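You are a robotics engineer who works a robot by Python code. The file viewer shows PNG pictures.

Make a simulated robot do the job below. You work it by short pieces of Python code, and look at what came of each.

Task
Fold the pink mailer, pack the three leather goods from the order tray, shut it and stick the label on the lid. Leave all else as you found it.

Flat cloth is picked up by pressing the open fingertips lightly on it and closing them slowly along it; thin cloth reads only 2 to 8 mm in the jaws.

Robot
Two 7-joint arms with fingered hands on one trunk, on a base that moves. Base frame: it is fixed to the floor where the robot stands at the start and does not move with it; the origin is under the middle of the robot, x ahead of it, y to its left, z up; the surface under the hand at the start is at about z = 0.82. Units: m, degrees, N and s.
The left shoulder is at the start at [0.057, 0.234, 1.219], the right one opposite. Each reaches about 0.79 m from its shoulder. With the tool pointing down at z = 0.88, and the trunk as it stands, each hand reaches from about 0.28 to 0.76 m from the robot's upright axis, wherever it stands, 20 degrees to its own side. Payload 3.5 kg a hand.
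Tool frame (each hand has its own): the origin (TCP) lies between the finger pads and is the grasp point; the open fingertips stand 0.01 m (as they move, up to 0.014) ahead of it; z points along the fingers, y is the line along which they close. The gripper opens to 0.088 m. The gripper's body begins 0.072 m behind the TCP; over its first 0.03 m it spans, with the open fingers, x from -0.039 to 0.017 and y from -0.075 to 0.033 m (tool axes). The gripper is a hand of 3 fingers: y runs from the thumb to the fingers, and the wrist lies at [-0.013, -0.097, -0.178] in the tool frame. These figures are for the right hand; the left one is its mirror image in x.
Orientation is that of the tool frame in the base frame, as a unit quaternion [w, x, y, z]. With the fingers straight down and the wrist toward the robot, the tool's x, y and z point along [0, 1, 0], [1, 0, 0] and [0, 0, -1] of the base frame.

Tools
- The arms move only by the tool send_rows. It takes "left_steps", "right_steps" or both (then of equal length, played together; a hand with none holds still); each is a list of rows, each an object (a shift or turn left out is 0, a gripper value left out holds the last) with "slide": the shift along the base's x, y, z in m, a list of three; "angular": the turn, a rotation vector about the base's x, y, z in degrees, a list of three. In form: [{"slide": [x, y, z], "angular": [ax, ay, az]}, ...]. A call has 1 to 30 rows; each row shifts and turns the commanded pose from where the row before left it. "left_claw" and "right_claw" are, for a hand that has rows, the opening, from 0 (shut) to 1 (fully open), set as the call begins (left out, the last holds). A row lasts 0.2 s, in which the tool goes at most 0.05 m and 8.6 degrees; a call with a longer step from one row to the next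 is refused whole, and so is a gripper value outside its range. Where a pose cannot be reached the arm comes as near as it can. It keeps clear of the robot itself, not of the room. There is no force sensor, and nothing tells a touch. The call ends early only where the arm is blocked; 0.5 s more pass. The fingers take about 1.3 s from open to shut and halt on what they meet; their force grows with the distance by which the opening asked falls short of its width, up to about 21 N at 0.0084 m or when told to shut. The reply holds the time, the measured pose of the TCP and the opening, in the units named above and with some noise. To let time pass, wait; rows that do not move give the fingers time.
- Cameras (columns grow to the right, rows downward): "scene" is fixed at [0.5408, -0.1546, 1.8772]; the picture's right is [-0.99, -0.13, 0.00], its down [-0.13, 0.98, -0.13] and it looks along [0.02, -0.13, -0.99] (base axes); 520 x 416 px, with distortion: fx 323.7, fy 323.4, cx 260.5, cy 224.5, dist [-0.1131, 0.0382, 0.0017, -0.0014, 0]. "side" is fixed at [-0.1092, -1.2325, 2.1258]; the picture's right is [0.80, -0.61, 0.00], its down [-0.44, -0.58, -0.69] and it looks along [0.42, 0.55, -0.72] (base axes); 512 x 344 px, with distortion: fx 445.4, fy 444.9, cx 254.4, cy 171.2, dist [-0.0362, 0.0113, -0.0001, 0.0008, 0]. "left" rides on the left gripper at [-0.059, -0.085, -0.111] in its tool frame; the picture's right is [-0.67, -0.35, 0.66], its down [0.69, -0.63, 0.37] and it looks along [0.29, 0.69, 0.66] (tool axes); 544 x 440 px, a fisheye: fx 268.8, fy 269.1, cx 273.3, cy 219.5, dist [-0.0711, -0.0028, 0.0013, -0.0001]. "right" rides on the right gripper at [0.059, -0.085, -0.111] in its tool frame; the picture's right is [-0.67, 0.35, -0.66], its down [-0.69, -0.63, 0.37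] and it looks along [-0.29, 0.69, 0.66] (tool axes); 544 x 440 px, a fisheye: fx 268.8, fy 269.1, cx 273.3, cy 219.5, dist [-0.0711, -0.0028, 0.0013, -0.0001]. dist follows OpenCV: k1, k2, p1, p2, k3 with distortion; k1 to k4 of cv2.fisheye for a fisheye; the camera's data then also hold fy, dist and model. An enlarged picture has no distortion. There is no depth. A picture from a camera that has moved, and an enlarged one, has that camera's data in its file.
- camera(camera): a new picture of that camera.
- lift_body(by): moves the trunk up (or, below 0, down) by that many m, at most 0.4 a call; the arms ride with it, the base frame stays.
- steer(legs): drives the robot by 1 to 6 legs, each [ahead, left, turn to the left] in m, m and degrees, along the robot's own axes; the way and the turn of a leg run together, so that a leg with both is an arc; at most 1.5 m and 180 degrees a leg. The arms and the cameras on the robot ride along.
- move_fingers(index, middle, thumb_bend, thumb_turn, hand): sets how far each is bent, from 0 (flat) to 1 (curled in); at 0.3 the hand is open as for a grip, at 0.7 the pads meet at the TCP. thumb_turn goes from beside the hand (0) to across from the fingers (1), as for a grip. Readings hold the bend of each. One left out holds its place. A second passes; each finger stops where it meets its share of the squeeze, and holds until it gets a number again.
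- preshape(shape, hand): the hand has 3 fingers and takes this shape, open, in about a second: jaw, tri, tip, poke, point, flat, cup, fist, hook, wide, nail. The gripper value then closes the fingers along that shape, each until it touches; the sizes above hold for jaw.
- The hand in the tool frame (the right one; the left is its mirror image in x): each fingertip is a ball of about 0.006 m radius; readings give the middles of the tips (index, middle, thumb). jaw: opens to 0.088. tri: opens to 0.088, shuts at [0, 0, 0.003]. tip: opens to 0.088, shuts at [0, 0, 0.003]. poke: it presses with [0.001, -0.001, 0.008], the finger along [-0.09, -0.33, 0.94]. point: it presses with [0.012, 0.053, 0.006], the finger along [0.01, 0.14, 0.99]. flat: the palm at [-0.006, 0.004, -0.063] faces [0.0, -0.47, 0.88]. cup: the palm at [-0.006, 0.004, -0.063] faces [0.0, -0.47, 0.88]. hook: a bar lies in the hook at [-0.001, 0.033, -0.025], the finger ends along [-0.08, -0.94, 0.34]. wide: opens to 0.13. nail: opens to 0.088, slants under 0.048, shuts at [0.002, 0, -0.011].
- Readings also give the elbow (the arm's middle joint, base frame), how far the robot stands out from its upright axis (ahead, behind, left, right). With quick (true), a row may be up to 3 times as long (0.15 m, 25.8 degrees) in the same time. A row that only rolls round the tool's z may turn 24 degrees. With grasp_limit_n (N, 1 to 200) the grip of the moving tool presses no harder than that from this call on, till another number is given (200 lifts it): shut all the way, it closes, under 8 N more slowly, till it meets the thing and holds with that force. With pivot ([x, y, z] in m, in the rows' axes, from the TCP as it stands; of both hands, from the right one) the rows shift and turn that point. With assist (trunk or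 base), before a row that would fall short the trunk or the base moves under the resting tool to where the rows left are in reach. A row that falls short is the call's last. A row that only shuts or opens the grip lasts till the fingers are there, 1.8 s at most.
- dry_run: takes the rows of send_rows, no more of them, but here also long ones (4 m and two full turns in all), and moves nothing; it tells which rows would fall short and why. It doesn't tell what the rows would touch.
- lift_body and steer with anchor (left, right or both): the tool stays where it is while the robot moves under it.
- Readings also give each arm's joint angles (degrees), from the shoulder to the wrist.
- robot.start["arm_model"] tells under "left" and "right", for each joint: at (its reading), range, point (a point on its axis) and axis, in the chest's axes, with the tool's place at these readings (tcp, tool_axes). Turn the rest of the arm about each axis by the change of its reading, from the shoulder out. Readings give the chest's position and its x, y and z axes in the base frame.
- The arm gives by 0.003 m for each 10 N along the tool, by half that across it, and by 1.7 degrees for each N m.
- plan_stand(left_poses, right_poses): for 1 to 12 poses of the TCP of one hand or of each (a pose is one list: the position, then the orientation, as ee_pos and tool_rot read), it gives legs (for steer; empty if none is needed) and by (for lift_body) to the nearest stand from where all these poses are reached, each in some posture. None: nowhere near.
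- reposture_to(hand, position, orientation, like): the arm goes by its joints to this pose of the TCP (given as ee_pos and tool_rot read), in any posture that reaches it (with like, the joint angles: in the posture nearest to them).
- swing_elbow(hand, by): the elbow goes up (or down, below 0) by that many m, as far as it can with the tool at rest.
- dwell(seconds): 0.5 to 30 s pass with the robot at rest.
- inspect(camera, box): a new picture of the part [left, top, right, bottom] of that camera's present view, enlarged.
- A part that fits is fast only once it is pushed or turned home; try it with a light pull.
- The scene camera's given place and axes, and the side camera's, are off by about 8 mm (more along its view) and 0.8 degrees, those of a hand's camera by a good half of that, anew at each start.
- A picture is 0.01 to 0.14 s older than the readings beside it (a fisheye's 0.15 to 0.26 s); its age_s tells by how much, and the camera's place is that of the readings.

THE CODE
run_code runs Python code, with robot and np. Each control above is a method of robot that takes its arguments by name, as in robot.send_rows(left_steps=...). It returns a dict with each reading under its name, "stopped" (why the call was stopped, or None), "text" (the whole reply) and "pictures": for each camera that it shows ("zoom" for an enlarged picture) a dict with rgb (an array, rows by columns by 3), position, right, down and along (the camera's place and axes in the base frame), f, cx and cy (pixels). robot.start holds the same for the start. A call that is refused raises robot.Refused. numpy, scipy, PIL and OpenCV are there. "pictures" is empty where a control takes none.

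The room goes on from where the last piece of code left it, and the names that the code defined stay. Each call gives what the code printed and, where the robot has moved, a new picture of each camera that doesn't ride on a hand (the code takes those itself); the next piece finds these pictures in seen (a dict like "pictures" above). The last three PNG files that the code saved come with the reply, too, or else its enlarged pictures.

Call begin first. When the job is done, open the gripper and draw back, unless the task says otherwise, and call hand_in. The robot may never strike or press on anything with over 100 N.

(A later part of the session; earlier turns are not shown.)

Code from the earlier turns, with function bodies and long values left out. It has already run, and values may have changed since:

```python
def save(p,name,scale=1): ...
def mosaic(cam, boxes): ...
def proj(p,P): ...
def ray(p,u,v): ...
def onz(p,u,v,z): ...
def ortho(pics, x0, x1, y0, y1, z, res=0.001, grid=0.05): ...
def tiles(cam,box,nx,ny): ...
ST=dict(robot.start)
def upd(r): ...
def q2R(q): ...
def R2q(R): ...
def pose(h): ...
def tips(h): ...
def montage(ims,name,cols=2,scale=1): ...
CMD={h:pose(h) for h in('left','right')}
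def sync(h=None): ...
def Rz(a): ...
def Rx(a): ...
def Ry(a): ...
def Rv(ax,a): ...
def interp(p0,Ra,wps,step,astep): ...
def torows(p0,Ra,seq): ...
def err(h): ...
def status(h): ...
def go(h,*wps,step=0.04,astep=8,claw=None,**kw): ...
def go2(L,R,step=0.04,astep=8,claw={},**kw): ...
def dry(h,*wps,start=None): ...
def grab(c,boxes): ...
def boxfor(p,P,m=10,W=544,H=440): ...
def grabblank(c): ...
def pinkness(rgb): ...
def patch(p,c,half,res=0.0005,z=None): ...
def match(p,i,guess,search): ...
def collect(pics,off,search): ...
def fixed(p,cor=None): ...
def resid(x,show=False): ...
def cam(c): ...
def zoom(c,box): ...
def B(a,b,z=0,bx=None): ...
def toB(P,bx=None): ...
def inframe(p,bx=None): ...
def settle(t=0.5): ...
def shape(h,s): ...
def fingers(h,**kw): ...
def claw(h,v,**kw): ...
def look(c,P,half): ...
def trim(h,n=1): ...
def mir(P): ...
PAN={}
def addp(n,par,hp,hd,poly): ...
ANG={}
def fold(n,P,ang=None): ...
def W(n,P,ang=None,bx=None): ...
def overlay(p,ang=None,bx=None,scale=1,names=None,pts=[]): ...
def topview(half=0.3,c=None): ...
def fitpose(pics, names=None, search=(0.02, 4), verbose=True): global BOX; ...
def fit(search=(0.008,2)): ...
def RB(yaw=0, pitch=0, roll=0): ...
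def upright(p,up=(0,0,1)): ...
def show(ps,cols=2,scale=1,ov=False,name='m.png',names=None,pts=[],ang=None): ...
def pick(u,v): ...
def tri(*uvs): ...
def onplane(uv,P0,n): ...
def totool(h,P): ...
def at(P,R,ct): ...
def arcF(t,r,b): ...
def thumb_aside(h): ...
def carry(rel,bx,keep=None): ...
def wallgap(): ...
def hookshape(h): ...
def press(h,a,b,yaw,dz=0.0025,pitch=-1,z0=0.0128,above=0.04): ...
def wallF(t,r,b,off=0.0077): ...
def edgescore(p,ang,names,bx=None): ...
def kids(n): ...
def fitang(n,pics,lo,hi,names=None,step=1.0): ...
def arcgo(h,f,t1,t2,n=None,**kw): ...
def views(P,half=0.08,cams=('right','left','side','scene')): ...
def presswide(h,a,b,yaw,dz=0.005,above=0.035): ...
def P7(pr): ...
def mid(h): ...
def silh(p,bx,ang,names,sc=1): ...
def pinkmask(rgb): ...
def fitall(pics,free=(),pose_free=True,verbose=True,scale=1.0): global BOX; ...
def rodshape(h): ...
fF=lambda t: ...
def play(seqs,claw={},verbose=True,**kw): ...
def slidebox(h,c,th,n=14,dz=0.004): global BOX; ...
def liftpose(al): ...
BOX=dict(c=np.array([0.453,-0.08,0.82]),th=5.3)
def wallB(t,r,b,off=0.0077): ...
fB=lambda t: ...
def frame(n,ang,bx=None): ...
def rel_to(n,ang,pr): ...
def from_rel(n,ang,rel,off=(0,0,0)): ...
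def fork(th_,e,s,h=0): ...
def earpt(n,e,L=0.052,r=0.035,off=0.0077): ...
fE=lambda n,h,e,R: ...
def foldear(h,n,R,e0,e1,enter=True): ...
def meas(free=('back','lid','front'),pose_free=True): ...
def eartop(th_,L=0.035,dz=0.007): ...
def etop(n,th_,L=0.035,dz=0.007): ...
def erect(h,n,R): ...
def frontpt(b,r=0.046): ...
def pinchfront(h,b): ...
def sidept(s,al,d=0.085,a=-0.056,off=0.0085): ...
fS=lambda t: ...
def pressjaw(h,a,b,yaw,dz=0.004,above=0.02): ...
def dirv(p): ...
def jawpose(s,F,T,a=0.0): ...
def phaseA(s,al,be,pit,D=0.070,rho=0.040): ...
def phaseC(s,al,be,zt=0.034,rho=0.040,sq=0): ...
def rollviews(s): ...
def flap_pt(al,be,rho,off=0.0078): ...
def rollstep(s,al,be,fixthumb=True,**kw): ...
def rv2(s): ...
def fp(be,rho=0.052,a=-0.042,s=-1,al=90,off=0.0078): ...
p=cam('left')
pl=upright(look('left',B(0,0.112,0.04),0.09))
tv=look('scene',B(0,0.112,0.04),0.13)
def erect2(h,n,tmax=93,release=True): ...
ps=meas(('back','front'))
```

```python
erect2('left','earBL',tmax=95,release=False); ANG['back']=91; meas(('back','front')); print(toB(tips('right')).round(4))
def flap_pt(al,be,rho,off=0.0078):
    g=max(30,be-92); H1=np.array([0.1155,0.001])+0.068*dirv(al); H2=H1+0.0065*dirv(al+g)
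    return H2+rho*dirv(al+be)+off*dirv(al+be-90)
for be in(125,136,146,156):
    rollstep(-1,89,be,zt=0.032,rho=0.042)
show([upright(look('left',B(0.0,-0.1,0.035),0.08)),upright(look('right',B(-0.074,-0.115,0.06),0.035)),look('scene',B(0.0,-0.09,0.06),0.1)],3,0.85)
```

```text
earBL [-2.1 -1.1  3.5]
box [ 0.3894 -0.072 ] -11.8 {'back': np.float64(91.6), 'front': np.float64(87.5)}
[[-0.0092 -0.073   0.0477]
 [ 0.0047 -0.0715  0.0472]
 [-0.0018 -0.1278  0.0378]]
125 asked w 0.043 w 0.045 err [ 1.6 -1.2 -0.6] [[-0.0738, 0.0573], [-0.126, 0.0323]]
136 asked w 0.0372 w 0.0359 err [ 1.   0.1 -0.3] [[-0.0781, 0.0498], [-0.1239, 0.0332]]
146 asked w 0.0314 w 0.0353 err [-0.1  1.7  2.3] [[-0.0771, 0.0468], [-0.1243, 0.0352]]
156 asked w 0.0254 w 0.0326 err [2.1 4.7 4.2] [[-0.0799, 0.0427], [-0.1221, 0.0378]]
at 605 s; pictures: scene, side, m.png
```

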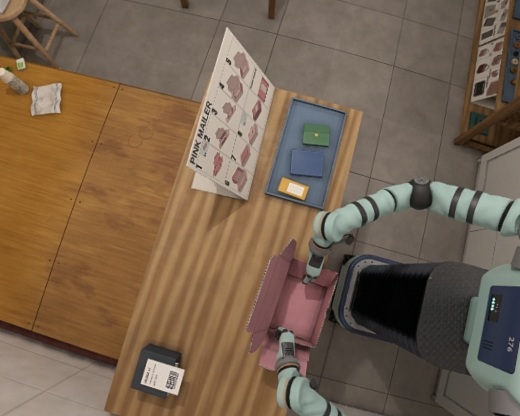

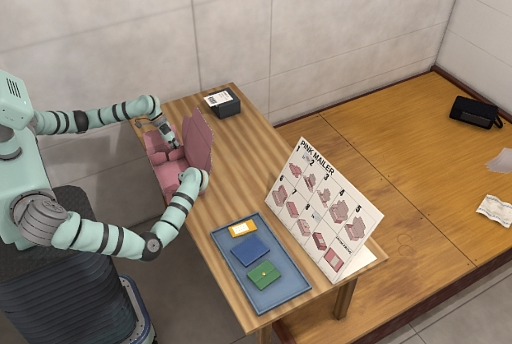

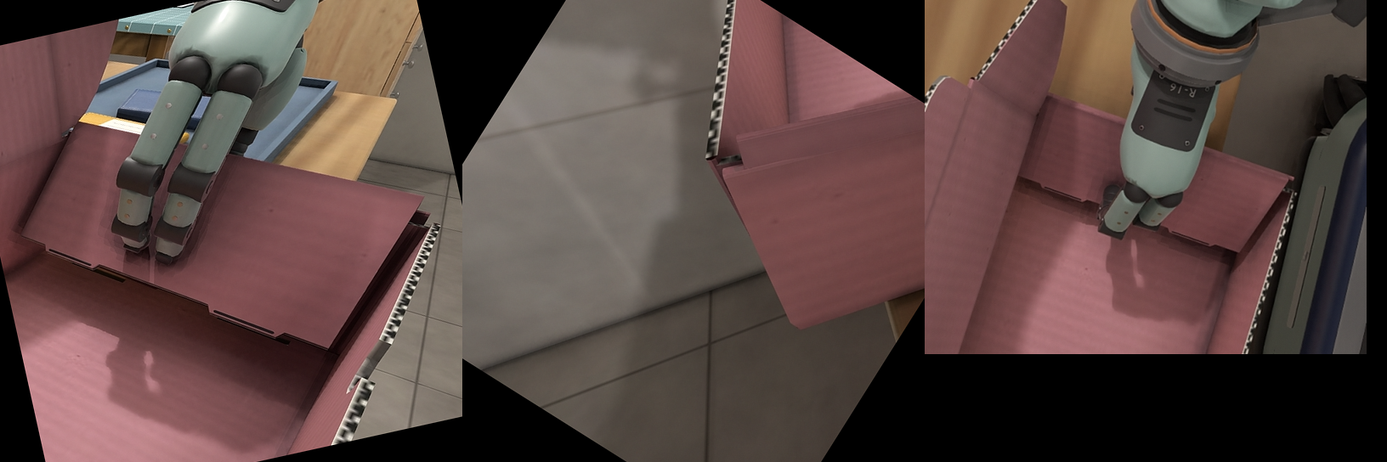

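```python
status('left'); status('right')
ps=[look('scene',B(0.03,0,0.08),0.2),look('side',B(0.03,0,0.1),0.2),upright(look('left',B(0.05,0.06,0.06),0.09)),upright(look('right',B(0.03,-0.1,0.08),0.12))]
show(ps,2,1.1)
```

```text
left pos [0.444  0.0321 0.8895] err mm [-1.6 -1.   3.3] deg [ 0.1 -0.1  0.2] w 0.0 bend [0.74, 0.72, 0.74, 1.0] q [41.5, 37.2, -21.3, 83.9, 95.3, -86.2, -35.9]
right pos [ 0.3696 -0.1719  0.8626] err mm [2.1 4.7 4.2] deg [ 0.8 -0.5  0. ] w 0.0326 bend [0.56, 0.55, 0.55, 1.0] q [49.8, 23.3, -35.6, 75.0, 100.2, -81.1, -28.4]
at 605 s; pictures: m.png
```

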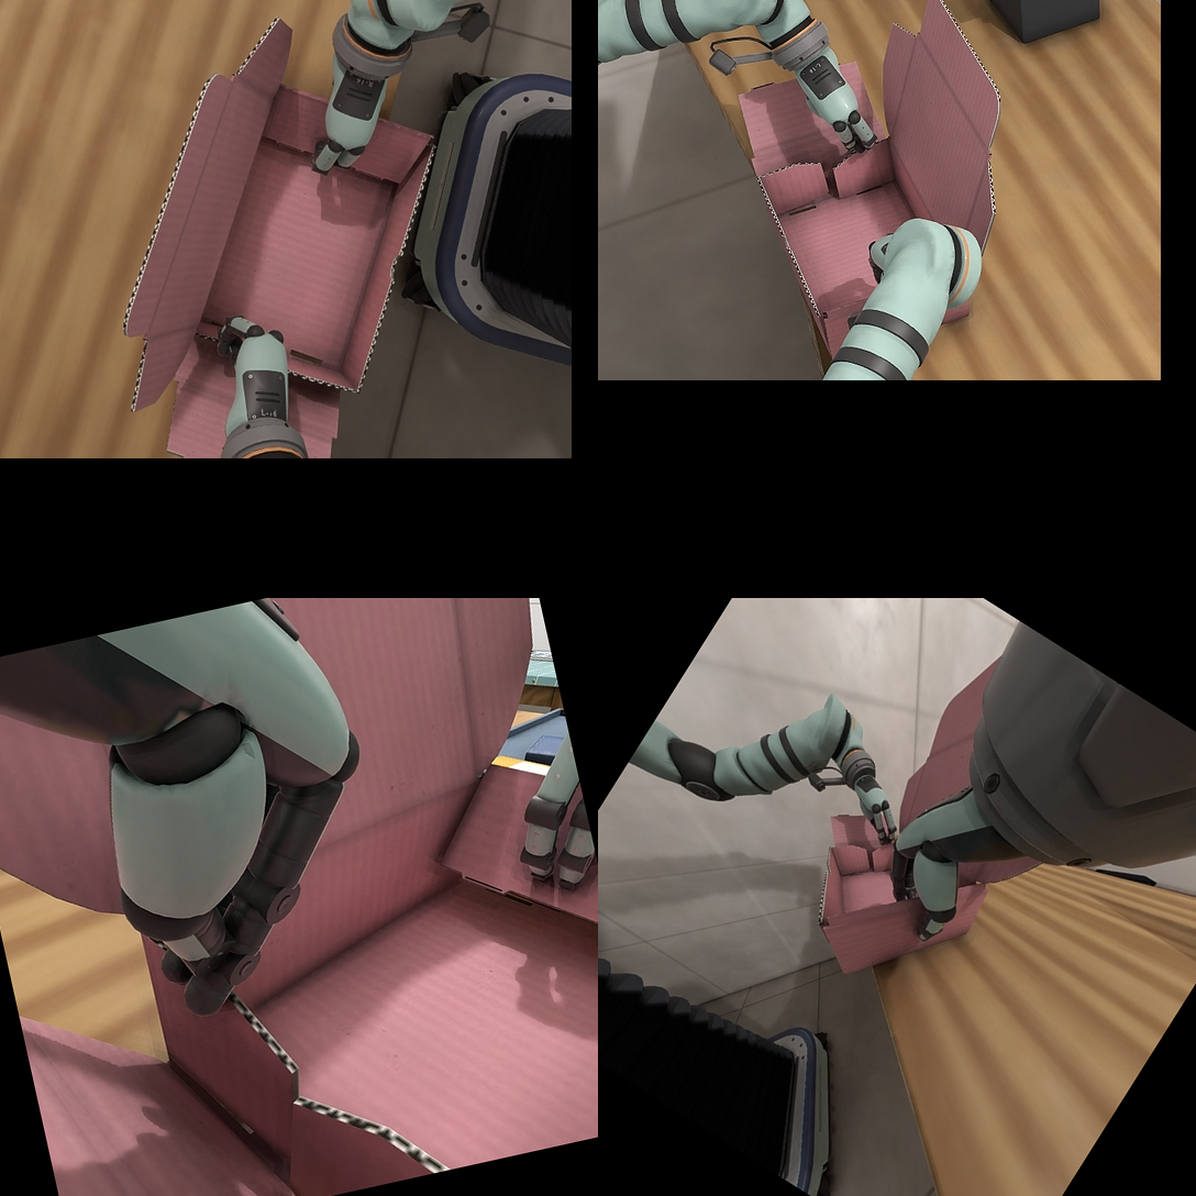

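```python
for i in range(3):
    go('left',(CMD['left'][0]+[0,0,0.002],None),verbose=False); settle(0.6)
    print(i,'L z',toB(pose('left')[0])[2].round(4),err('left')[0].round(1),'R w',ST['right_gripper_width'],err('right')[0].round(1))
ANG['lid']=-15; meas(('back','lid','front'))
show([upright(look('left',B(0.03,-0.1,0.045),0.06)),upright(look('right',B(-0.074,-0.115,0.06),0.035)),look('scene',B(0.0,-0.09,0.06),0.1)],3,0.85)
```

```text
0 L z 0.0695 [-1.1  0.3  1.3] R w 0.0323 [2.  4.4 4.4]
1 L z 0.07 [-3.4 -0.6 -0.2] R w 0.0323 [2.1 4.5 4.3]
2 L z 0.0717 [-3.4  1.  -0.5] R w 0.0323 [2.1 4.5 4.3]
box [ 0.3872 -0.07  ] -12.7 {'back': np.float64(92.5), 'lid': np.float64(-22.2), 'front': np.float64(89.0)}
at 611 s; pictures: scene, side, m.png
```

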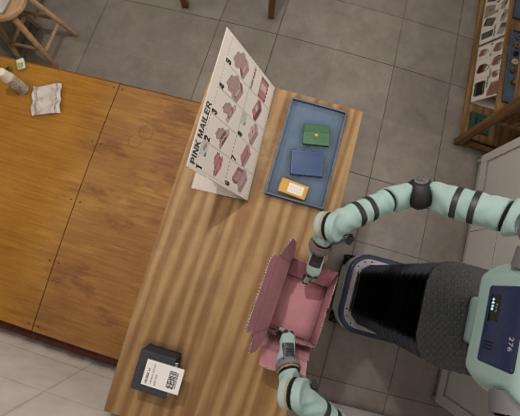

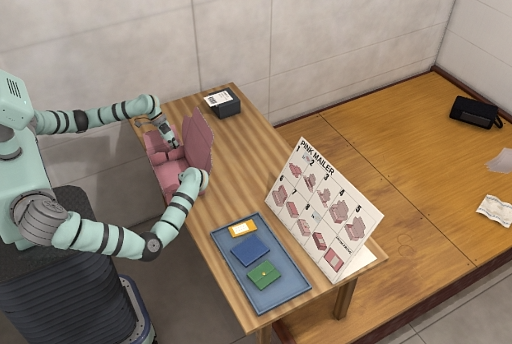

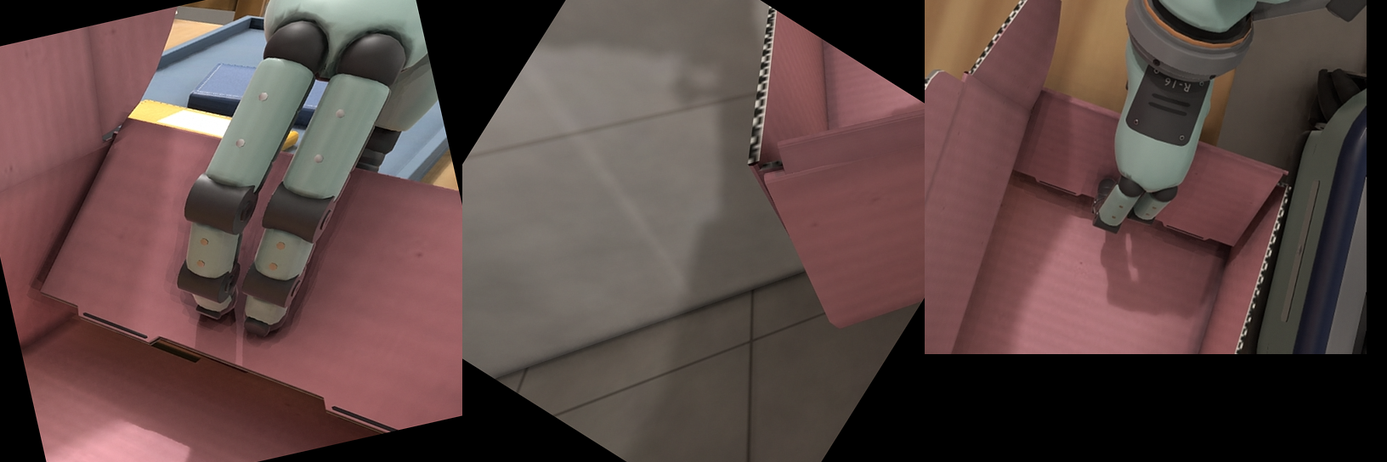

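```python
go('left',(CMD['left'][0]+[0,0,0.03],None),verbose=False); meas(('back','lid','front'))
go('left',(B(0.0,0.06,0.13),RB(-70,10)),(B(-0.0,0.0,0.085),RB(-80,22)),verbose=False); print(toB(cam('left')['position']))
ps=[upright(look('left',B(0.03,-0.1,0.025),0.05)),upright(look('left',B(0.07,-0.11,0.065),0.025)),look('scene',B(0.06,-0.1,0.06),0.09),look('side',B(0.07,-0.11,0.06),0.09)]
show(ps,2,1.1)
```

```text
box [ 0.3874 -0.0696] -12.7 {'back': np.float64(93.0), 'lid': np.float64(-23.0), 'front': np.float64(88.5)}
[-0.08005042  0.10470342  0.15749382]
at 613 s; pictures: scene, side, m.png
```

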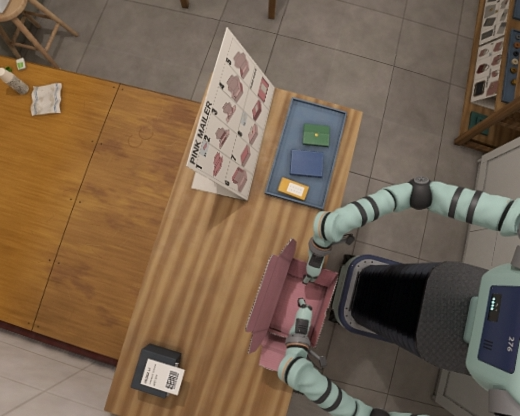

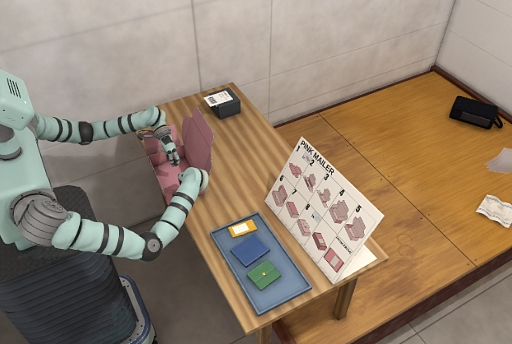

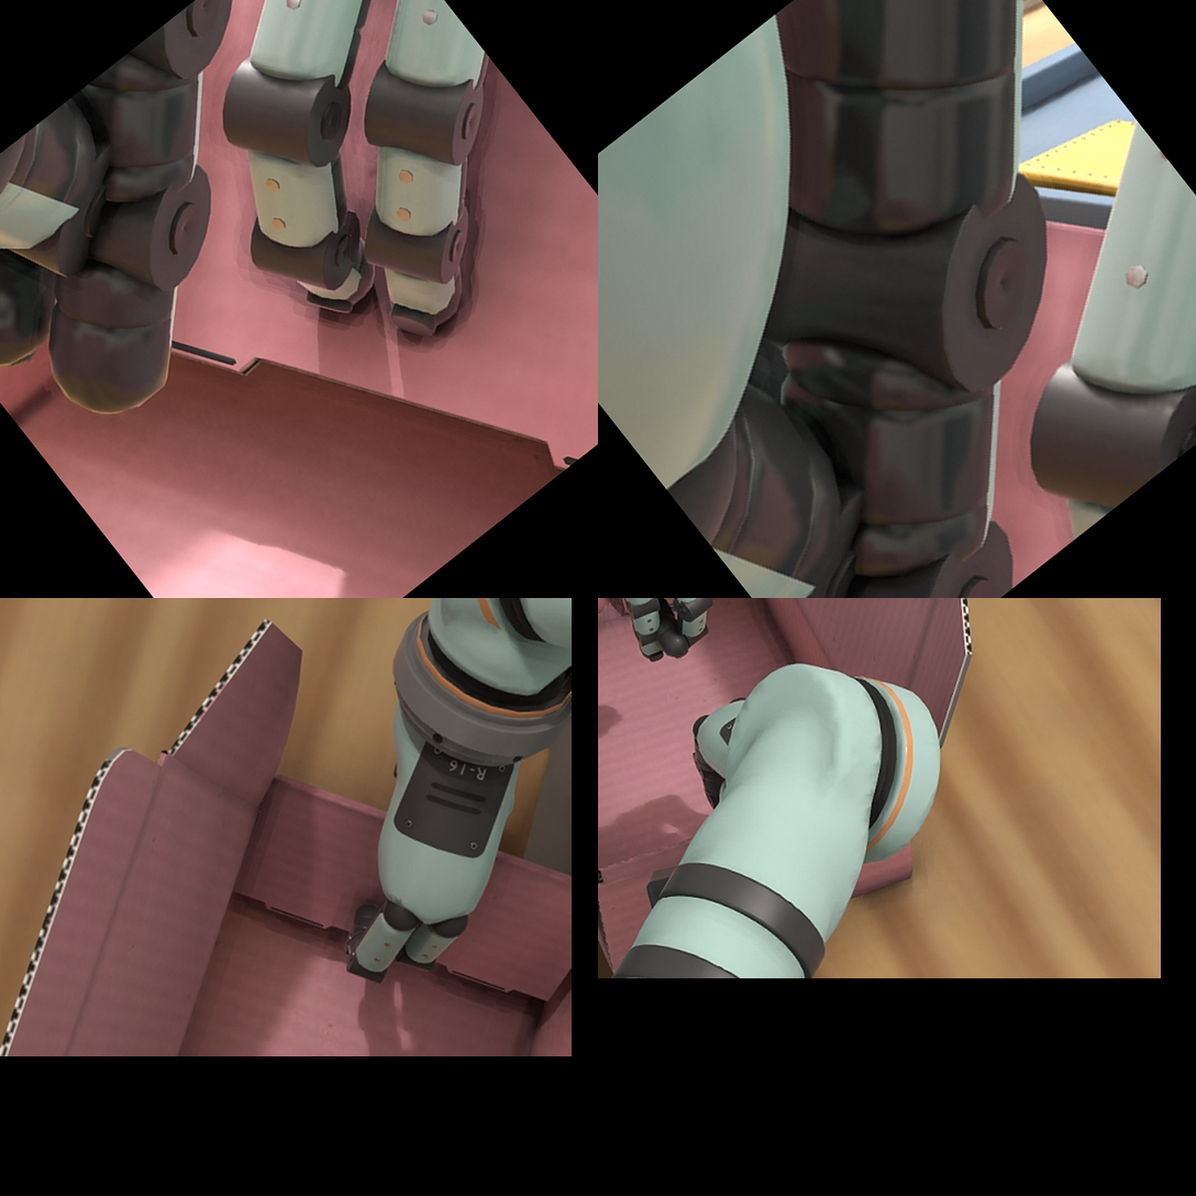

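```python
print(BOX, ANG)
status('left'); status('right')
```

```text
{'c': array([ 0.38742013, -0.06958507,  0.82      ]), 'th': np.float64(-12.693646611397705)} {'front': np.float64(88.52738995184903), 'back': np.float64(92.97569087567406), 'lid': np.float64(-22.970605816876017), 'earBL': 85.0, 'earFL': 85.0, 'earBR': 90, 'earFR': 88, 'sideL': np.float64(53.31229885128612), 'sideR': 89, 'spineR': 33, 'innerR': 90}
left pos [ 0.386  -0.0702  0.9033] err mm [-1.4 -0.6 -1.7] deg [-0.   0.2  0.3] w 0.0 bend [0.74, 0.73, 0.76, 1.0] q [40.3, 27.5, -19.4, 80.7, 112.7, -86.2, -35.3]
right pos [ 0.3695 -0.1723  0.8625] err mm [2.  4.3 4.1] deg [ 0.7 -0.7  0. ] w 0.0323 bend [0.56, 0.55, 0.56, 1.0] q [49.8, 23.3, -35.7, 75.0, 100.1, -81.2, -28.3]
at 613 s; pictures: none, as the robot has not moved
```

```python
print(PAN)
ps=[look('scene',B(0.02,0,0.03),0.2),look('side',B(0,0,0.06),0.22),cam('left'),cam('right')]
show(ps,2)
```

```text
{'base': {'par': None, 'hp': None, 'hd': None, 'poly': array([[-0.074 , -0.1155,  0.001 ],
       [-0.074 ,  0.1155,  0.001 ],
       [ 0.074 ,  0.1155,  0.001 ],
       [ 0.074 , -0.1155,  0.001 ]])}, 'front': {'par': 'base', 'hp': array([-0.074,  0.   ,  0.001]), 'hd': array([0., 1., 0.]), 'poly': array([[-0.074 ,  0.1125,  0.001 ],
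       [-0.1415,  0.1125,  0.001 ],
       [-0.1415,  0.011 ,  0.001 ],
       [-0.134 ,  0.008 ,  0.001 ],
       [-0.131 ,  0.    ,  0.001 ],
       [-0.134 , -0.008 ,  0.001 ],
       [-0.1415, -0.011 ,  0.001 ],
       [-0.1415, -0.1125,  0.001 ],
       [-0.074 , -0.1125,  0.001 ]])}, 'back': {'par': 'base', 'hp': array([0.074, 0.   , 0.001]), 'hd': array([ 0., -1.,  0.]), 'poly': array([[ 0.074 ,  0.1125,  0.001 ],
       [ 0.141 ,  0.1125,  0.001 ],
       [ 0.141 , -0.1125,  0.001 ],
       [ 0.074 , -0.1125,  0.001 ]])}, 'lid': {'par': 'back', 'hp': array([0.141, 0.   , 0.001]), 'hd': array([ 0., -1.,  0.]), 'poly': array([[ 0.141 ,  0.1045,  0.001 ],
       [ 0.286 ,  0.1045,  0.001 ],
       [ 0.286 , -0.1045,  0.001 ],
       [ 0.141 , -0.1045,  0.001 ]])}, 'tuck': {'par': 'lid', 'hp': array([0.286, 0.   , 0.001]), 'hd': array([ 0., -1.,  0.]), 'poly': array([[ 0.286 ,  0.0995,  0.001 ],
       [ 0.325 ,  0.0995,  0.001 ],
       [ 0.341 ,  0.093 ,  0.001 ],
       [ 0.3475,  0.077 ,  0.001 ],
       [ 0.3475, -0.077 ,  0.001 ],
       [ 0.341 , -0.093 ,  0.001 ],
       [ 0.325 , -0.0995,  0.001 ],
       [ 0.286 , -0.0995,  0.001 ]])}, 'earFL': {'par': 'front', 'hp': array([0.   , 0.112, 0.001]), 'hd': array([1., 0., 0.]), 'poly': array([[-0.077 ,  0.112 ,  0.001 ],
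       [-0.077 ,  0.178 ,  0.001 ],
       [-0.081 ,  0.182 ,  0.001 ],
       [-0.124 ,  0.182 ,  0.001 ],
       [-0.137 ,  0.157 ,  0.001 ],
       [-0.1395,  0.112 ,  0.001 ]])}, 'earBL': {'par': 'back', 'hp': array([0.   , 0.112, 0.001]), 'hd': array([1., 0., 0.]), 'poly': array([[0.077 , 0.112 , 0.001 ],
       [0.077 , 0.178 , 0.001 ],
       [0.081 , 0.182 , 0.001 ],
       [0.124 , 0.182 , 0.001 ],
       [0.137 , 0.157 , 0.001 ],
       [0.1395, 0.112 , 0.001 ]])}, 'dustL': {'par': 'lid', 'hp': array([0.    , 0.1045, 0.001 ]), 'hd': array([1., 0., 0.]), 'poly': array([[0.1445, 0.1045, 0.001 ],
       [0.147 , 0.117 , 0.001 ],
       [0.157 , 0.132 , 0.001 ],
       [0.178 , 0.148 , 0.001 ],
       [0.205 , 0.163 , 0.001 ],
       [0.258 , 0.163 , 0.001 ],
       [0.279 , 0.1045, 0.001 ]])}, 'sideL': {'par': 'base', 'hp': array([0.    , 0.1155, 0.001 ]), 'hd': array([1., 0., 0.]), 'poly': array([[-0.0755,  0.1155,  0.001 ],
       [-0.0755,  0.1835,  0.001 ],
       [ 0.0755,  0.1835,  0.001 ],
       [ 0.0755,  0.1155,  0.001 ]])}, 'spineL': {'par': 'sideL', 'hp': array([0.    , 0.1835, 0.001 ]), 'hd': array([1., 0., 0.]), 'poly': array([[-0.0715,  0.1835,  0.001 ],
       [-0.0715,  0.19  ,  0.001 ],
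       [ 0.0715,  0.19  ,  0.001 ],
       [ 0.0715,  0.1835,  0.001 ]])}, 'innerL': {'par': 'spineL', 'hp': array([0.   , 0.19 , 0.001]), 'hd': array([1., 0., 0.]), 'poly': array([[-0.0715,  0.19  ,  0.001 ],
       [-0.068 ,  0.256 ,  0.001 ],
       [-0.053 ,  0.256 ,  0.001 ],
       [-0.051 ,  0.259 ,  0.001 ],
       [-0.027 ,  0.259 ,  0.001 ],
       [-0.025 ,  0.256 ,  0.001 ],
       [ 0.025 ,  0.256 ,  0.001 ],
       [ 0.027 ,  0.259 ,  0.001 ],
       [ 0.051 ,  0.259 ,  0.001 ],
       [ 0.053 ,  0.256 ,  0.001 ],
       [ 0.068 ,  0.256 ,  0.001 ],
       [ 0.0715,  0.19  ,  0.001 ]])}, 'slotFL': {'par': 'base', 'hp': None, 'hd': None, 'poly': array([[-0.024 ,  0.1065,  0.001 ],
       [-0.0545,  0.1065,  0.001 ],
       [-0.0545,  0.1115,  0.001 ],
       [-0.024 ,  0.1115,  0.001 ]])}, 'slotBL': {'par': 'base', 'hp': None, 'hd': None, 'poly': array([[0.024 , 0.1065, 0.001 ],
       [0.0545, 0.1065, 0.001 ],
       [0.0545, 0.1115, 0.001 ],
       [0.024 , 0.1115, 0.001 ]])}, 'earFR': {'par': 'front', 'hp': array([ 0.   , -0.112,  0.001]), 'hd': array([-1.,  0.,  0.]), 'poly': array([[-0.077 , -0.112 ,  0.001 ],
       [-0.077 , -0.178 ,  0.001 ],
       [-0.081 , -0.182 ,  0.001 ],
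       [-0.124 , -0.182 ,  0.001 ],
       [-0.137 , -0.157 ,  0.001 ],
       [-0.1395, -0.112 ,  0.001 ]])}, 'earBR': {'par': 'back', 'hp': array([ 0.   , -0.112,  0.001]), 'hd': array([-1.,  0.,  0.]), 'poly': array([[ 0.077 , -0.112 ,  0.001 ],
       [ 0.077 , -0.178 ,  0.001 ],
       [ 0.081 , -0.182 ,  0.001 ],
       [ 0.124 , -0.182 ,  0.001 ],
       [ 0.137 , -0.157 ,  0.001 ],
       [ 0.1395, -0.112 ,  0.001 ]])}, 'dustR': {'par': 'lid', 'hp': array([ 0.    , -0.1045,  0.001 ]), 'hd': array([-1.,  0.,  0.]), 'poly': array([[ 0.1445, -0.1045,  0.001 ],
       [ 0.147 , -0.117 ,  0.001 ],
       [ 0.157 , -0.132 ,  0.001 ],
       [ 0.178 , -0.148 ,  0.001 ],
       [ 0.205 , -0.163 ,  0.001 ],
       [ 0.258 , -0.163 ,  0.001 ],
       [ 0.279 , -0.1045,  0.001 ]])}, 'sideR': {'par': 'base', 'hp': array([ 0.    , -0.1155,  0.001 ]), 'hd': array([-1.,  0.,  0.]), 'poly': array([[-0.0755, -0.1155,  0.001 ],
       [-0.0755, -0.1835,  0.001 ],
       [ 0.0755, -0.1835,  0.001 ],
       [ 0.0755, -0.1155,  0.001 ]])}, 'spineR': {'par': 'sideR', 'hp': array([ 0.    , -0.1835,  0.001 ]), 'hd': array([-1.,  0.,  0.]), 'poly': array([[-0.0715, -0.1835,  0.001 ],
       [-0.0715, -0.19  ,  0.001 ],
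       [ 0.0715, -0.19  ,  0.001 ],
       [ 0.0715, -0.1835,  0.001 ]])}, 'innerR': {'par': 'spineR', 'hp': array([ 0.   , -0.19 ,  0.001]), 'hd': array([-1.,  0.,  0.]), 'poly': array([[-0.0715, -0.19  ,  0.001 ],
       [-0.068 , -0.256 ,  0.001 ],
       [-0.053 , -0.256 ,  0.001 ],
       [-0.051 , -0.259 ,  0.001 ],
       [-0.027 , -0.259 ,  0.001 ],
       [-0.025 , -0.256 ,  0.001 ],
       [ 0.025 , -0.256 ,  0.001 ],
       [ 0.027 , -0.259 ,  0.001 ],
       [ 0.051 , -0.259 ,  0.001 ],
       [ 0.053 , -0.256 ,  0.001 ],
       [ 0.068 , -0.256 ,  0.001 ],
       [ 0.0715, -0.19  ,  0.001 ]])}, 'slotFR': {'par': 'base', 'hp': None, 'hd': None, 'poly': array([[-0.024 , -0.1065,  0.001 ],
       [-0.0545, -0.1065,  0.001 ],
       [-0.0545, -0.1115,  0.001 ],
       [-0.024 , -0.1115,  0.001 ]])}, 'slotBR': {'par': 'base', 'hp': None, 'hd': None, 'poly': array([[ 0.024 , -0.1065,  0.001 ],
       [ 0.0545, -0.1065,  0.001 ],
       [ 0.0545, -0.1115,  0.001 ],
       [ 0.024 , -0.1115,  0.001 ]])}}
at 613 s; pictures: m.png
```

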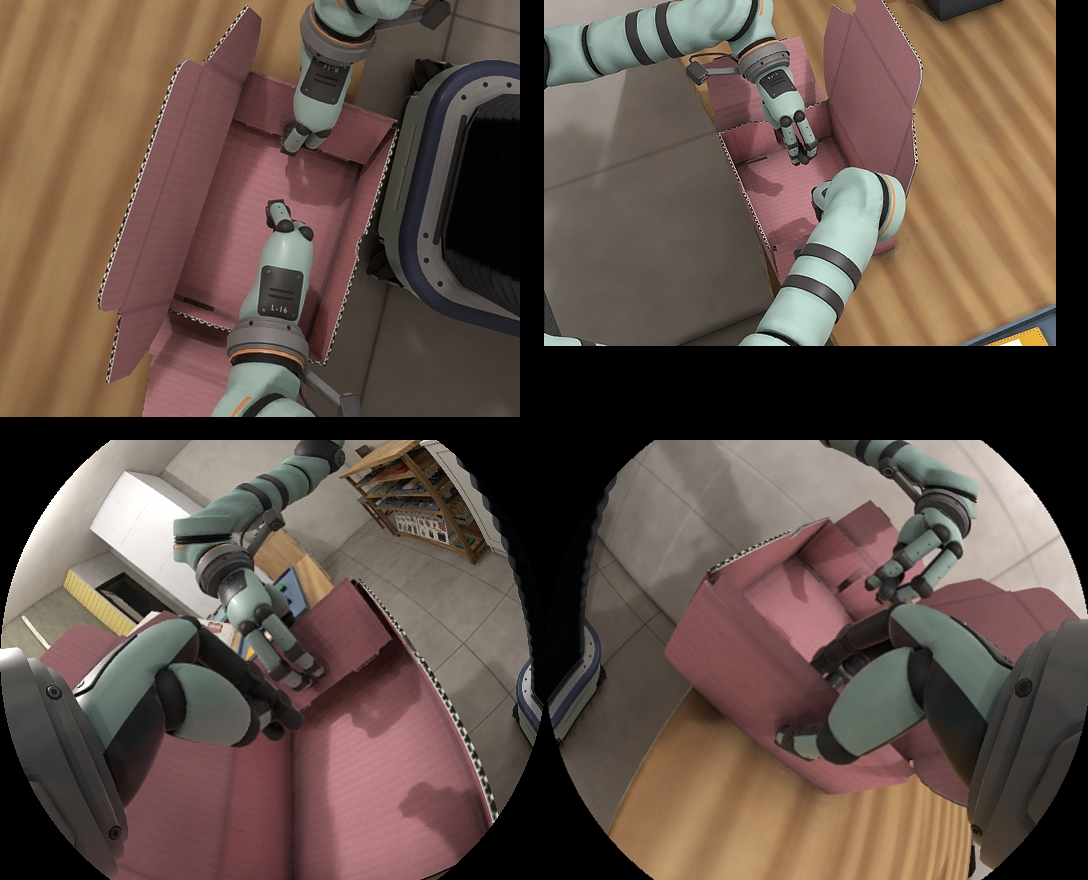

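```python
ps=[upright(look('left',B(-0.06,-0.10,0.055),0.04)),upright(look('left',B(0.0,-0.08,0.03),0.08)),look('scene',B(0.06,-0.105,0.06),0.05),look('scene',B(-0.06,-0.105,0.06),0.05)]
show(ps,2)
```

```text
at 613 s; pictures: m.png
```

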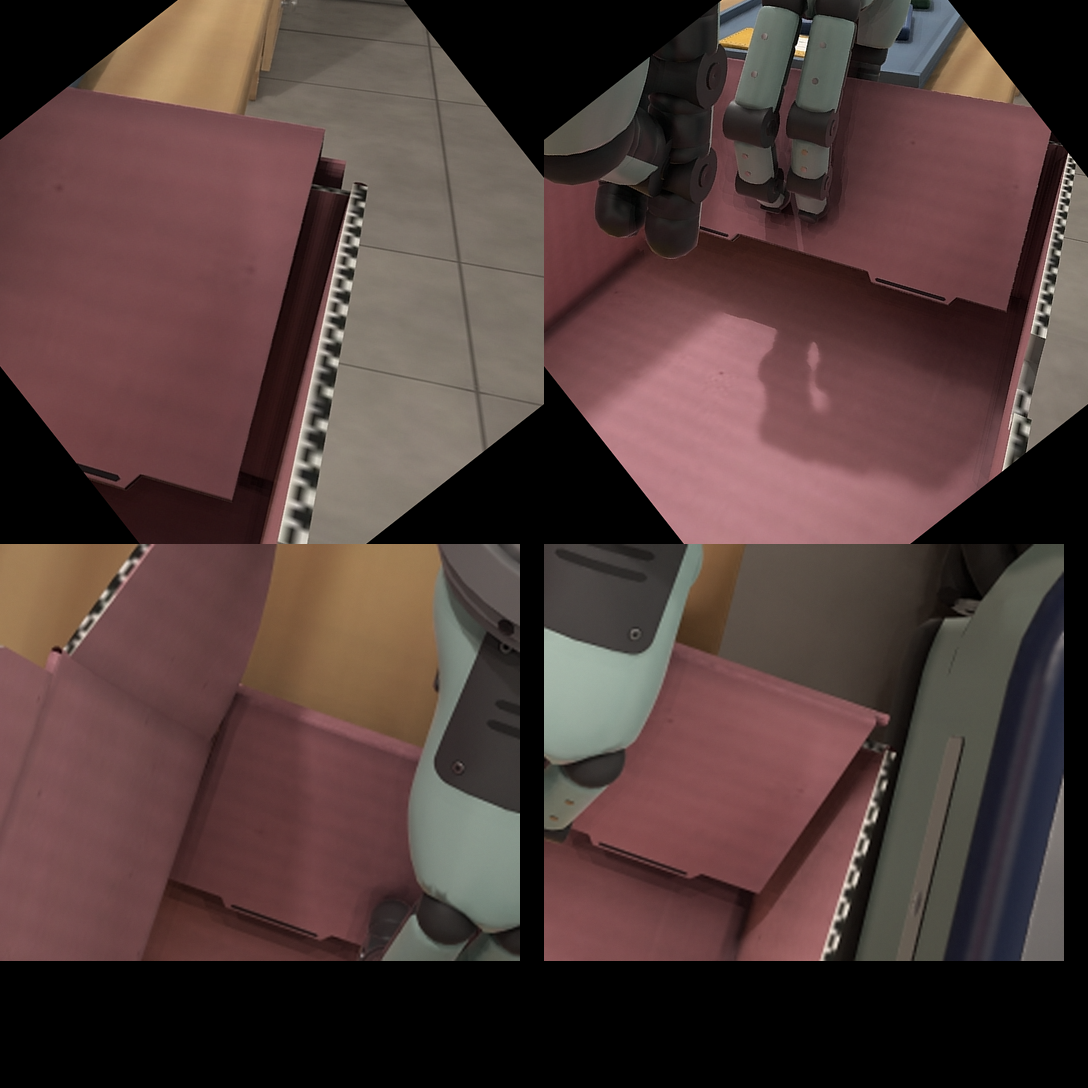

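```python
for be in (132,120,108,96):
    rollstep(-1,90,be)
settle(0.5)
ps=[upright(look('left',B(-0.0,-0.10,0.03),0.085)),upright(look('left',B(-0.05,-0.10,0.03),0.045)),look('scene',B(0.0,-0.105,0.06),0.1),upright(look('right',B(-0.074,-0.115,0.06),0.035))]
show(ps,2)
```

```text
132 asked w 0.0377 w 0.0379 err [ 0.1  0.9 -2.7] [[-0.0771, 0.0498], [-0.1234, 0.0347]]
120 asked w 0.0437 w 0.0419 err [ 2.1  0.8 -1. ] [[-0.0756, 0.0598], [-0.1235, 0.0356]]
108 asked w 0.0496 w 0.0503 err [-0.5  1.8 -2.4] [[-0.0687, 0.0665], [-0.1213, 0.0326]]
96 asked w 0.0549 w 0.0551 err [ 0.4 -0.7 -2.1] [[-0.0709, 0.0744], [-0.1241, 0.0331]]
at 620 s; pictures: scene, side, m.png
```

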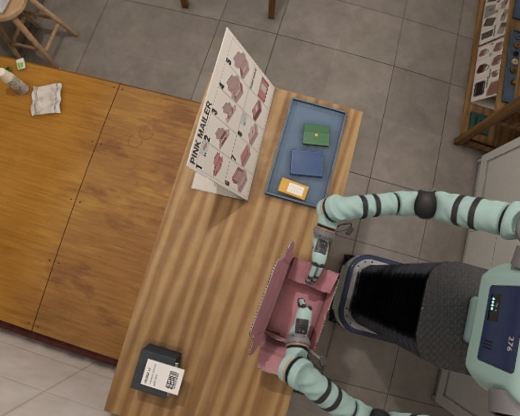

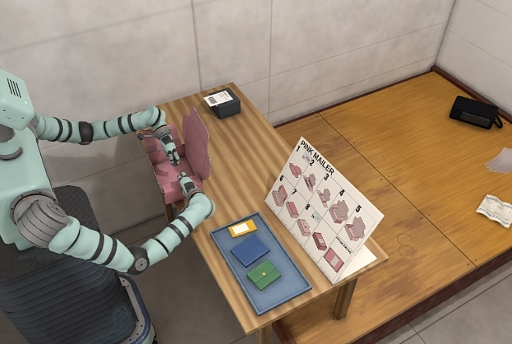

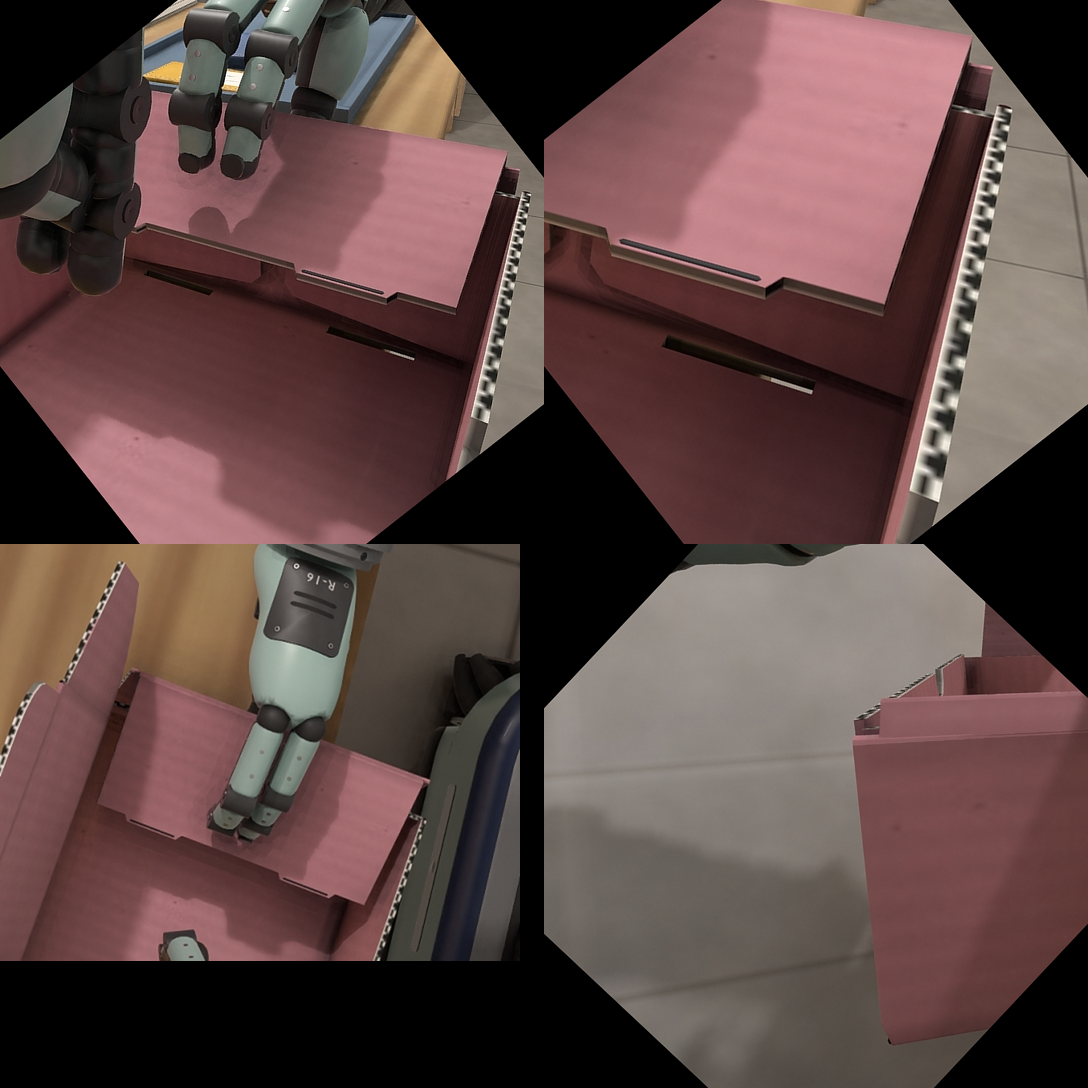

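```python
ANG.update(sideR=80,spineR=33,innerR=85,back=87,front=84)
ps=[upright(look('left',B(-0.0,-0.10,0.03),0.085)),upright(look('left',B(-0.05,-0.10,0.03),0.045)),look('scene',B(0.0,-0.105,0.06),0.1),look('scene',B(0.0,0,0.03),0.17)]
show(ps,2,ov=True,names=['base','slotFR','slotBR','slotFL','slotBL','front','sideR','innerR','earFR','earBR'])
save(np.hstack([np.clip(p['rgb'].astype(float)*2.2,0,255).astype(np.uint8) for p in ps[:2]]),'b.png')
```

```text
at 620 s; pictures: m.png, b.png
```

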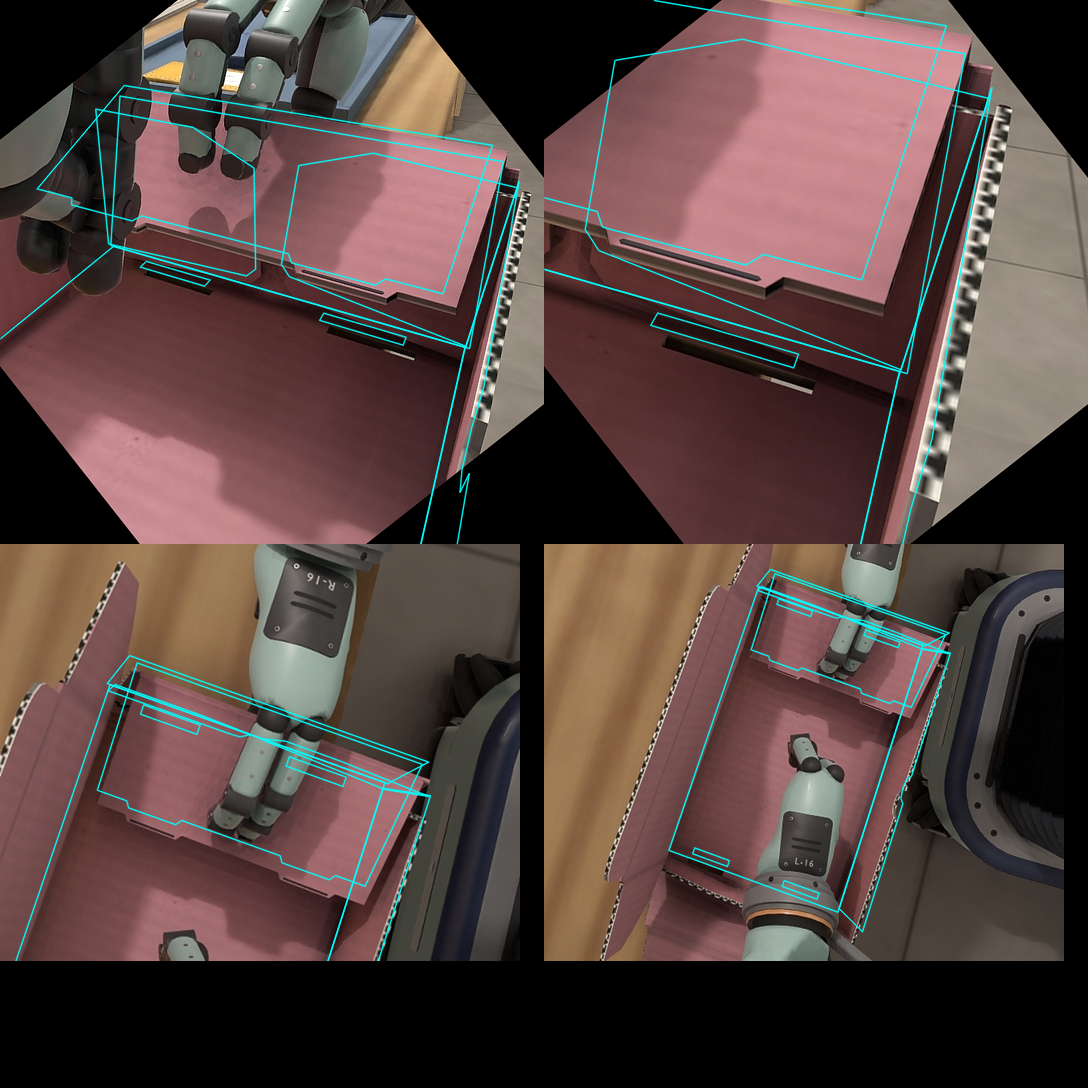

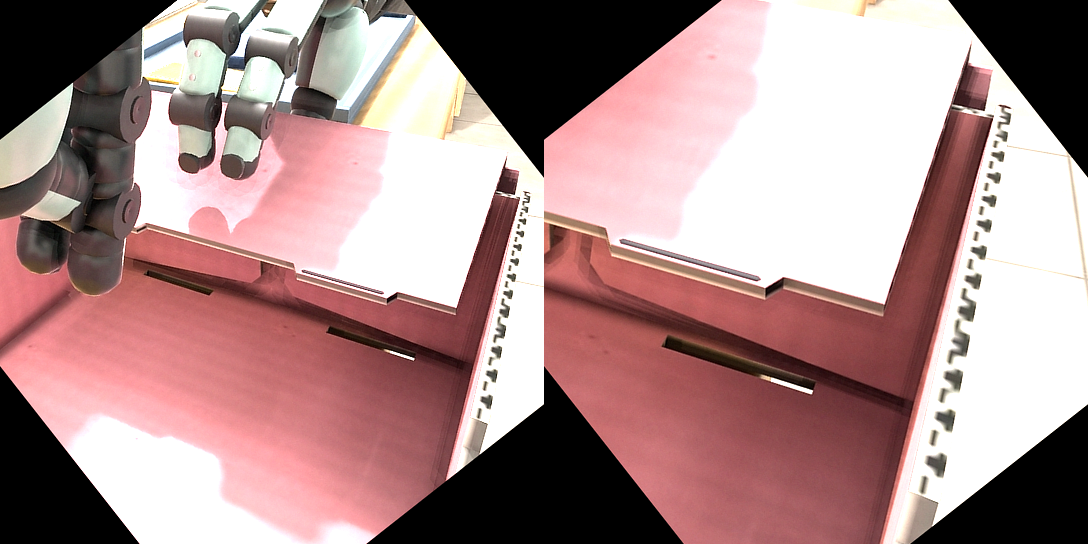

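```python
import inspect as _i
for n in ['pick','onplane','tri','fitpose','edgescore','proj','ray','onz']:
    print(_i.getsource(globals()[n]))
for uv in [(666,342),(814,388),(147,274),(212,292),(328.5,330),(414.5,356.5)]:
    p,q=pick(uv); print(uv, toB(onz(p,q,0.8215)).round(4))
```

```text
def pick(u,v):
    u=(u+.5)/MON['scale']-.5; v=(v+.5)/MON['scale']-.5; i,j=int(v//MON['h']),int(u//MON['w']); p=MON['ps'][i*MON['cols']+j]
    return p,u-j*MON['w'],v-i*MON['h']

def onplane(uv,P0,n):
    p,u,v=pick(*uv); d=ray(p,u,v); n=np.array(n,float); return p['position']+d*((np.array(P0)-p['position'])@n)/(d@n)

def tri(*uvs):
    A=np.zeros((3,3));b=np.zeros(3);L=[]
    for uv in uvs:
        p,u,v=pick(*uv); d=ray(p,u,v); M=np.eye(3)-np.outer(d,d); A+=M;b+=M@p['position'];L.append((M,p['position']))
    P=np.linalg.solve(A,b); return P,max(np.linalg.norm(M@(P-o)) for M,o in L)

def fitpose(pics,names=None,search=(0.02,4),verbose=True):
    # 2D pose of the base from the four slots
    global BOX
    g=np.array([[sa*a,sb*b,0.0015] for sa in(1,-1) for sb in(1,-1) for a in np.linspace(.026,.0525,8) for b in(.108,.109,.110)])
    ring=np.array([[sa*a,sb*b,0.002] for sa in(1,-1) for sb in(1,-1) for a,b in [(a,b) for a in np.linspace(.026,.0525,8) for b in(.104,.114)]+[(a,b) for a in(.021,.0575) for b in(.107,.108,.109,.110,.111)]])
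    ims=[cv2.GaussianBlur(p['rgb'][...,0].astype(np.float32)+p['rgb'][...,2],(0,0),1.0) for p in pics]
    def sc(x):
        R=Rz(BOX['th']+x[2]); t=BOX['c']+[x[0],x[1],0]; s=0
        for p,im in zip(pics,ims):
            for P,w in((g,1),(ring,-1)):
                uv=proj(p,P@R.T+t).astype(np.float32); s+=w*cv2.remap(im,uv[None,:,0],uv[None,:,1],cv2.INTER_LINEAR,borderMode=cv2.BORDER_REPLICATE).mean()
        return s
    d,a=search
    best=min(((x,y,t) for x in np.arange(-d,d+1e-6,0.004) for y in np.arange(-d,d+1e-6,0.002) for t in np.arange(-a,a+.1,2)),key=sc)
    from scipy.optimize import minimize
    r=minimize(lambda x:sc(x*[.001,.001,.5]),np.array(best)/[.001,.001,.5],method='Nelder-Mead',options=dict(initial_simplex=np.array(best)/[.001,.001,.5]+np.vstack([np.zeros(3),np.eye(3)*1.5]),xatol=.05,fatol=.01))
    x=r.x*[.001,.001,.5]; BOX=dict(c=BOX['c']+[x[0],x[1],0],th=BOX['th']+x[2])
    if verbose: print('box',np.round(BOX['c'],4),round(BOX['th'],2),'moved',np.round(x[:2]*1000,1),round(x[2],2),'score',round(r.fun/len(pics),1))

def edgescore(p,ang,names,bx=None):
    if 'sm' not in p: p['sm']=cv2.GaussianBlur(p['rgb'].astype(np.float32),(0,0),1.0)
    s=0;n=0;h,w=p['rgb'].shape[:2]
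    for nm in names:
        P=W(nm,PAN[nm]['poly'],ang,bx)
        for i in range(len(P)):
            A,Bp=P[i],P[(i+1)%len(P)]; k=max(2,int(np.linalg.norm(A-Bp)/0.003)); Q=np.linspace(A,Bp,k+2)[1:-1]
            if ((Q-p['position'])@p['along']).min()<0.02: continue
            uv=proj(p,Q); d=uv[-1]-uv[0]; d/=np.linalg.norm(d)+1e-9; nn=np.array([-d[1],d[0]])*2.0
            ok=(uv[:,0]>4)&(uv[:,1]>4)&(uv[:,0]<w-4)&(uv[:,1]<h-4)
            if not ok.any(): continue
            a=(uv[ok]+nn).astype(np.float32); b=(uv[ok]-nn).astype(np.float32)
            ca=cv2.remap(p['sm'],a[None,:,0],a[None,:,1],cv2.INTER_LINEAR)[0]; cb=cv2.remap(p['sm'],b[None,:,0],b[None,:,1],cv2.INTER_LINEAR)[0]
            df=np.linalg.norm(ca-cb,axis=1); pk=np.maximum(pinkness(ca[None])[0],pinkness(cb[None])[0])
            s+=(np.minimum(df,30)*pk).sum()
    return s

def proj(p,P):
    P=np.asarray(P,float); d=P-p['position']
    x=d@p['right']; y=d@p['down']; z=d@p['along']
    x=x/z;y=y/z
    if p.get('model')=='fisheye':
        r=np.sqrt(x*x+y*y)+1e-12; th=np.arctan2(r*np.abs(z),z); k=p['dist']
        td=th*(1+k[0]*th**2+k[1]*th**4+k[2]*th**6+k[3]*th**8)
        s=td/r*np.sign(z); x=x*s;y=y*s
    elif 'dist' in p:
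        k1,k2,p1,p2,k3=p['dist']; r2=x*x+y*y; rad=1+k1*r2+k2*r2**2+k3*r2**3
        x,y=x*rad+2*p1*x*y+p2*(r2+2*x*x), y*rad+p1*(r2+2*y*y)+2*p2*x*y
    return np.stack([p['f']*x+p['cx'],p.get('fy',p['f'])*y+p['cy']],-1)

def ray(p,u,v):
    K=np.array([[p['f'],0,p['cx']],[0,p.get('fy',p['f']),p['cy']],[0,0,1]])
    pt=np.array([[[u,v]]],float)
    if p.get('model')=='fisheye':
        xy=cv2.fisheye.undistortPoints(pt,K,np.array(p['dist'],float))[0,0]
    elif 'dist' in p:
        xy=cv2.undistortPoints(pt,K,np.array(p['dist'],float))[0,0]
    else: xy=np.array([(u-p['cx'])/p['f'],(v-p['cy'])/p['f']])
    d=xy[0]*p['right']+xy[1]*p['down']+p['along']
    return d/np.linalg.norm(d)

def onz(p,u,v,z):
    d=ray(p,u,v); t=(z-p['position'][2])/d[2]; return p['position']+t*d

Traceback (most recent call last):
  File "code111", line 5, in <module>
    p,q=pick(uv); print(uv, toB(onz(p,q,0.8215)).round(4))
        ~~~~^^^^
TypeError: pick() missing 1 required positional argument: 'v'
at 620 s; pictures: none, as the robot has not moved
```

```python
from scipy.optimize import least_squares
def fitpts(corr,free=(),pose_free=True,commit=True,prior=0.02):
    global BOX
    obs=[(n,np.array(P,float))+pick(*uv) for n,P,uv in corr]; b0=dict(BOX); a0=dict(ANG); k=3 if pose_free else 0
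    def un(x): return (dict(c=b0['c']+[x[0]*.001,x[1]*.001,0],th=b0['th']+x[2]) if pose_free else b0), a0|{f:a0.get(f,0)+x[k+i] for i,f in enumerate(free)}
    def res(x):
        bx,an=un(x); r=[]
        for n,P,p,u,v in obs:
            Q=W(n,[P],an,bx)[0]; r+=list((proj(p,Q)-[u,v])*np.linalg.norm(Q-p['position'])/p['f']*1000)
        return np.array(r+list(prior*np.array(x)))
    s=least_squares(res,np.zeros(k+len(free))); bx,an=un(s.x)
    print('box',bx['c'].round(4),round(bx['th'],2),'shift ab mm',(toB(bx['c'],b0)*1000).round(1)[:2],{f:round(an[f],1) for f in free}); print('res mm',res(s.x)[:2*len(obs)].reshape(-1,2).round(1).tolist())
    if commit: BOX=bx; ANG.update(an)
corr=[('base',(-0.024,-0.109,0.002),(666,342)),('base',(-0.0545,-0.109,0.002),(814,388)),('base',(0.0545,-0.109,0.002),(147,274)),('base',(0.024,-0.109,0.002),(212,292)),
('front',(-0.1415,-0.1125,0.001),(1005,106)),('front',(-0.1415,-0.1125,0.001),(420,819)),('sideR',(-0.0755,-0.1835,0.001),(992,68)),('sideR',(-0.0755,-0.1835,0.001),(429,782)),('sideR',(0.0755,-0.1835,0.001),(135,671)),
('innerR',(-0.068,-0.256,0.002),(886,314)),('innerR',(-0.068,-0.256,0.0),(884,304)),('innerR',(-0.068,-0.256,0.0),(362,904)),('innerR',(0.068,-0.256,0.0),(99,804)),('innerR',(-0.0715,-0.19,0.0),(971,36)),
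('earFR',(-0.077,-0.178,0.002),(607,289))]
fitpts(corr,['front','sideR','spineR','innerR','earFR'])
show(ps,2,ov=True,names=['base','slotFR','slotBR','slotFL','slotBL','front','sideR','innerR','earFR','earBR'])
```

```text
box [ 0.387  -0.0613  0.82  ] -14.02 shift ab mm [-2.2  8. ] {'front': np.float64(87.3), 'sideR': np.float64(79.5), 'spineR': np.float64(24.2), 'innerR': np.float64(93.8), 'earFR': np.float64(86.6)}
res mm [[-0.6, 0.3], [-0.7, 0.5], [-1.3, -0.7], [-1.1, 0.5], [-2.1, 0.4], [2.9, -1.7], [-0.3, 1.8], [1.8, 0.8], [0.2, -0.5], [-1.2, 0.1], [-0.7, 0.3], [2.6, 0.8], [0.9, -0.5], [0.3, 0.7], [-0.6, -0.4]]
at 620 s; pictures: m.png
```

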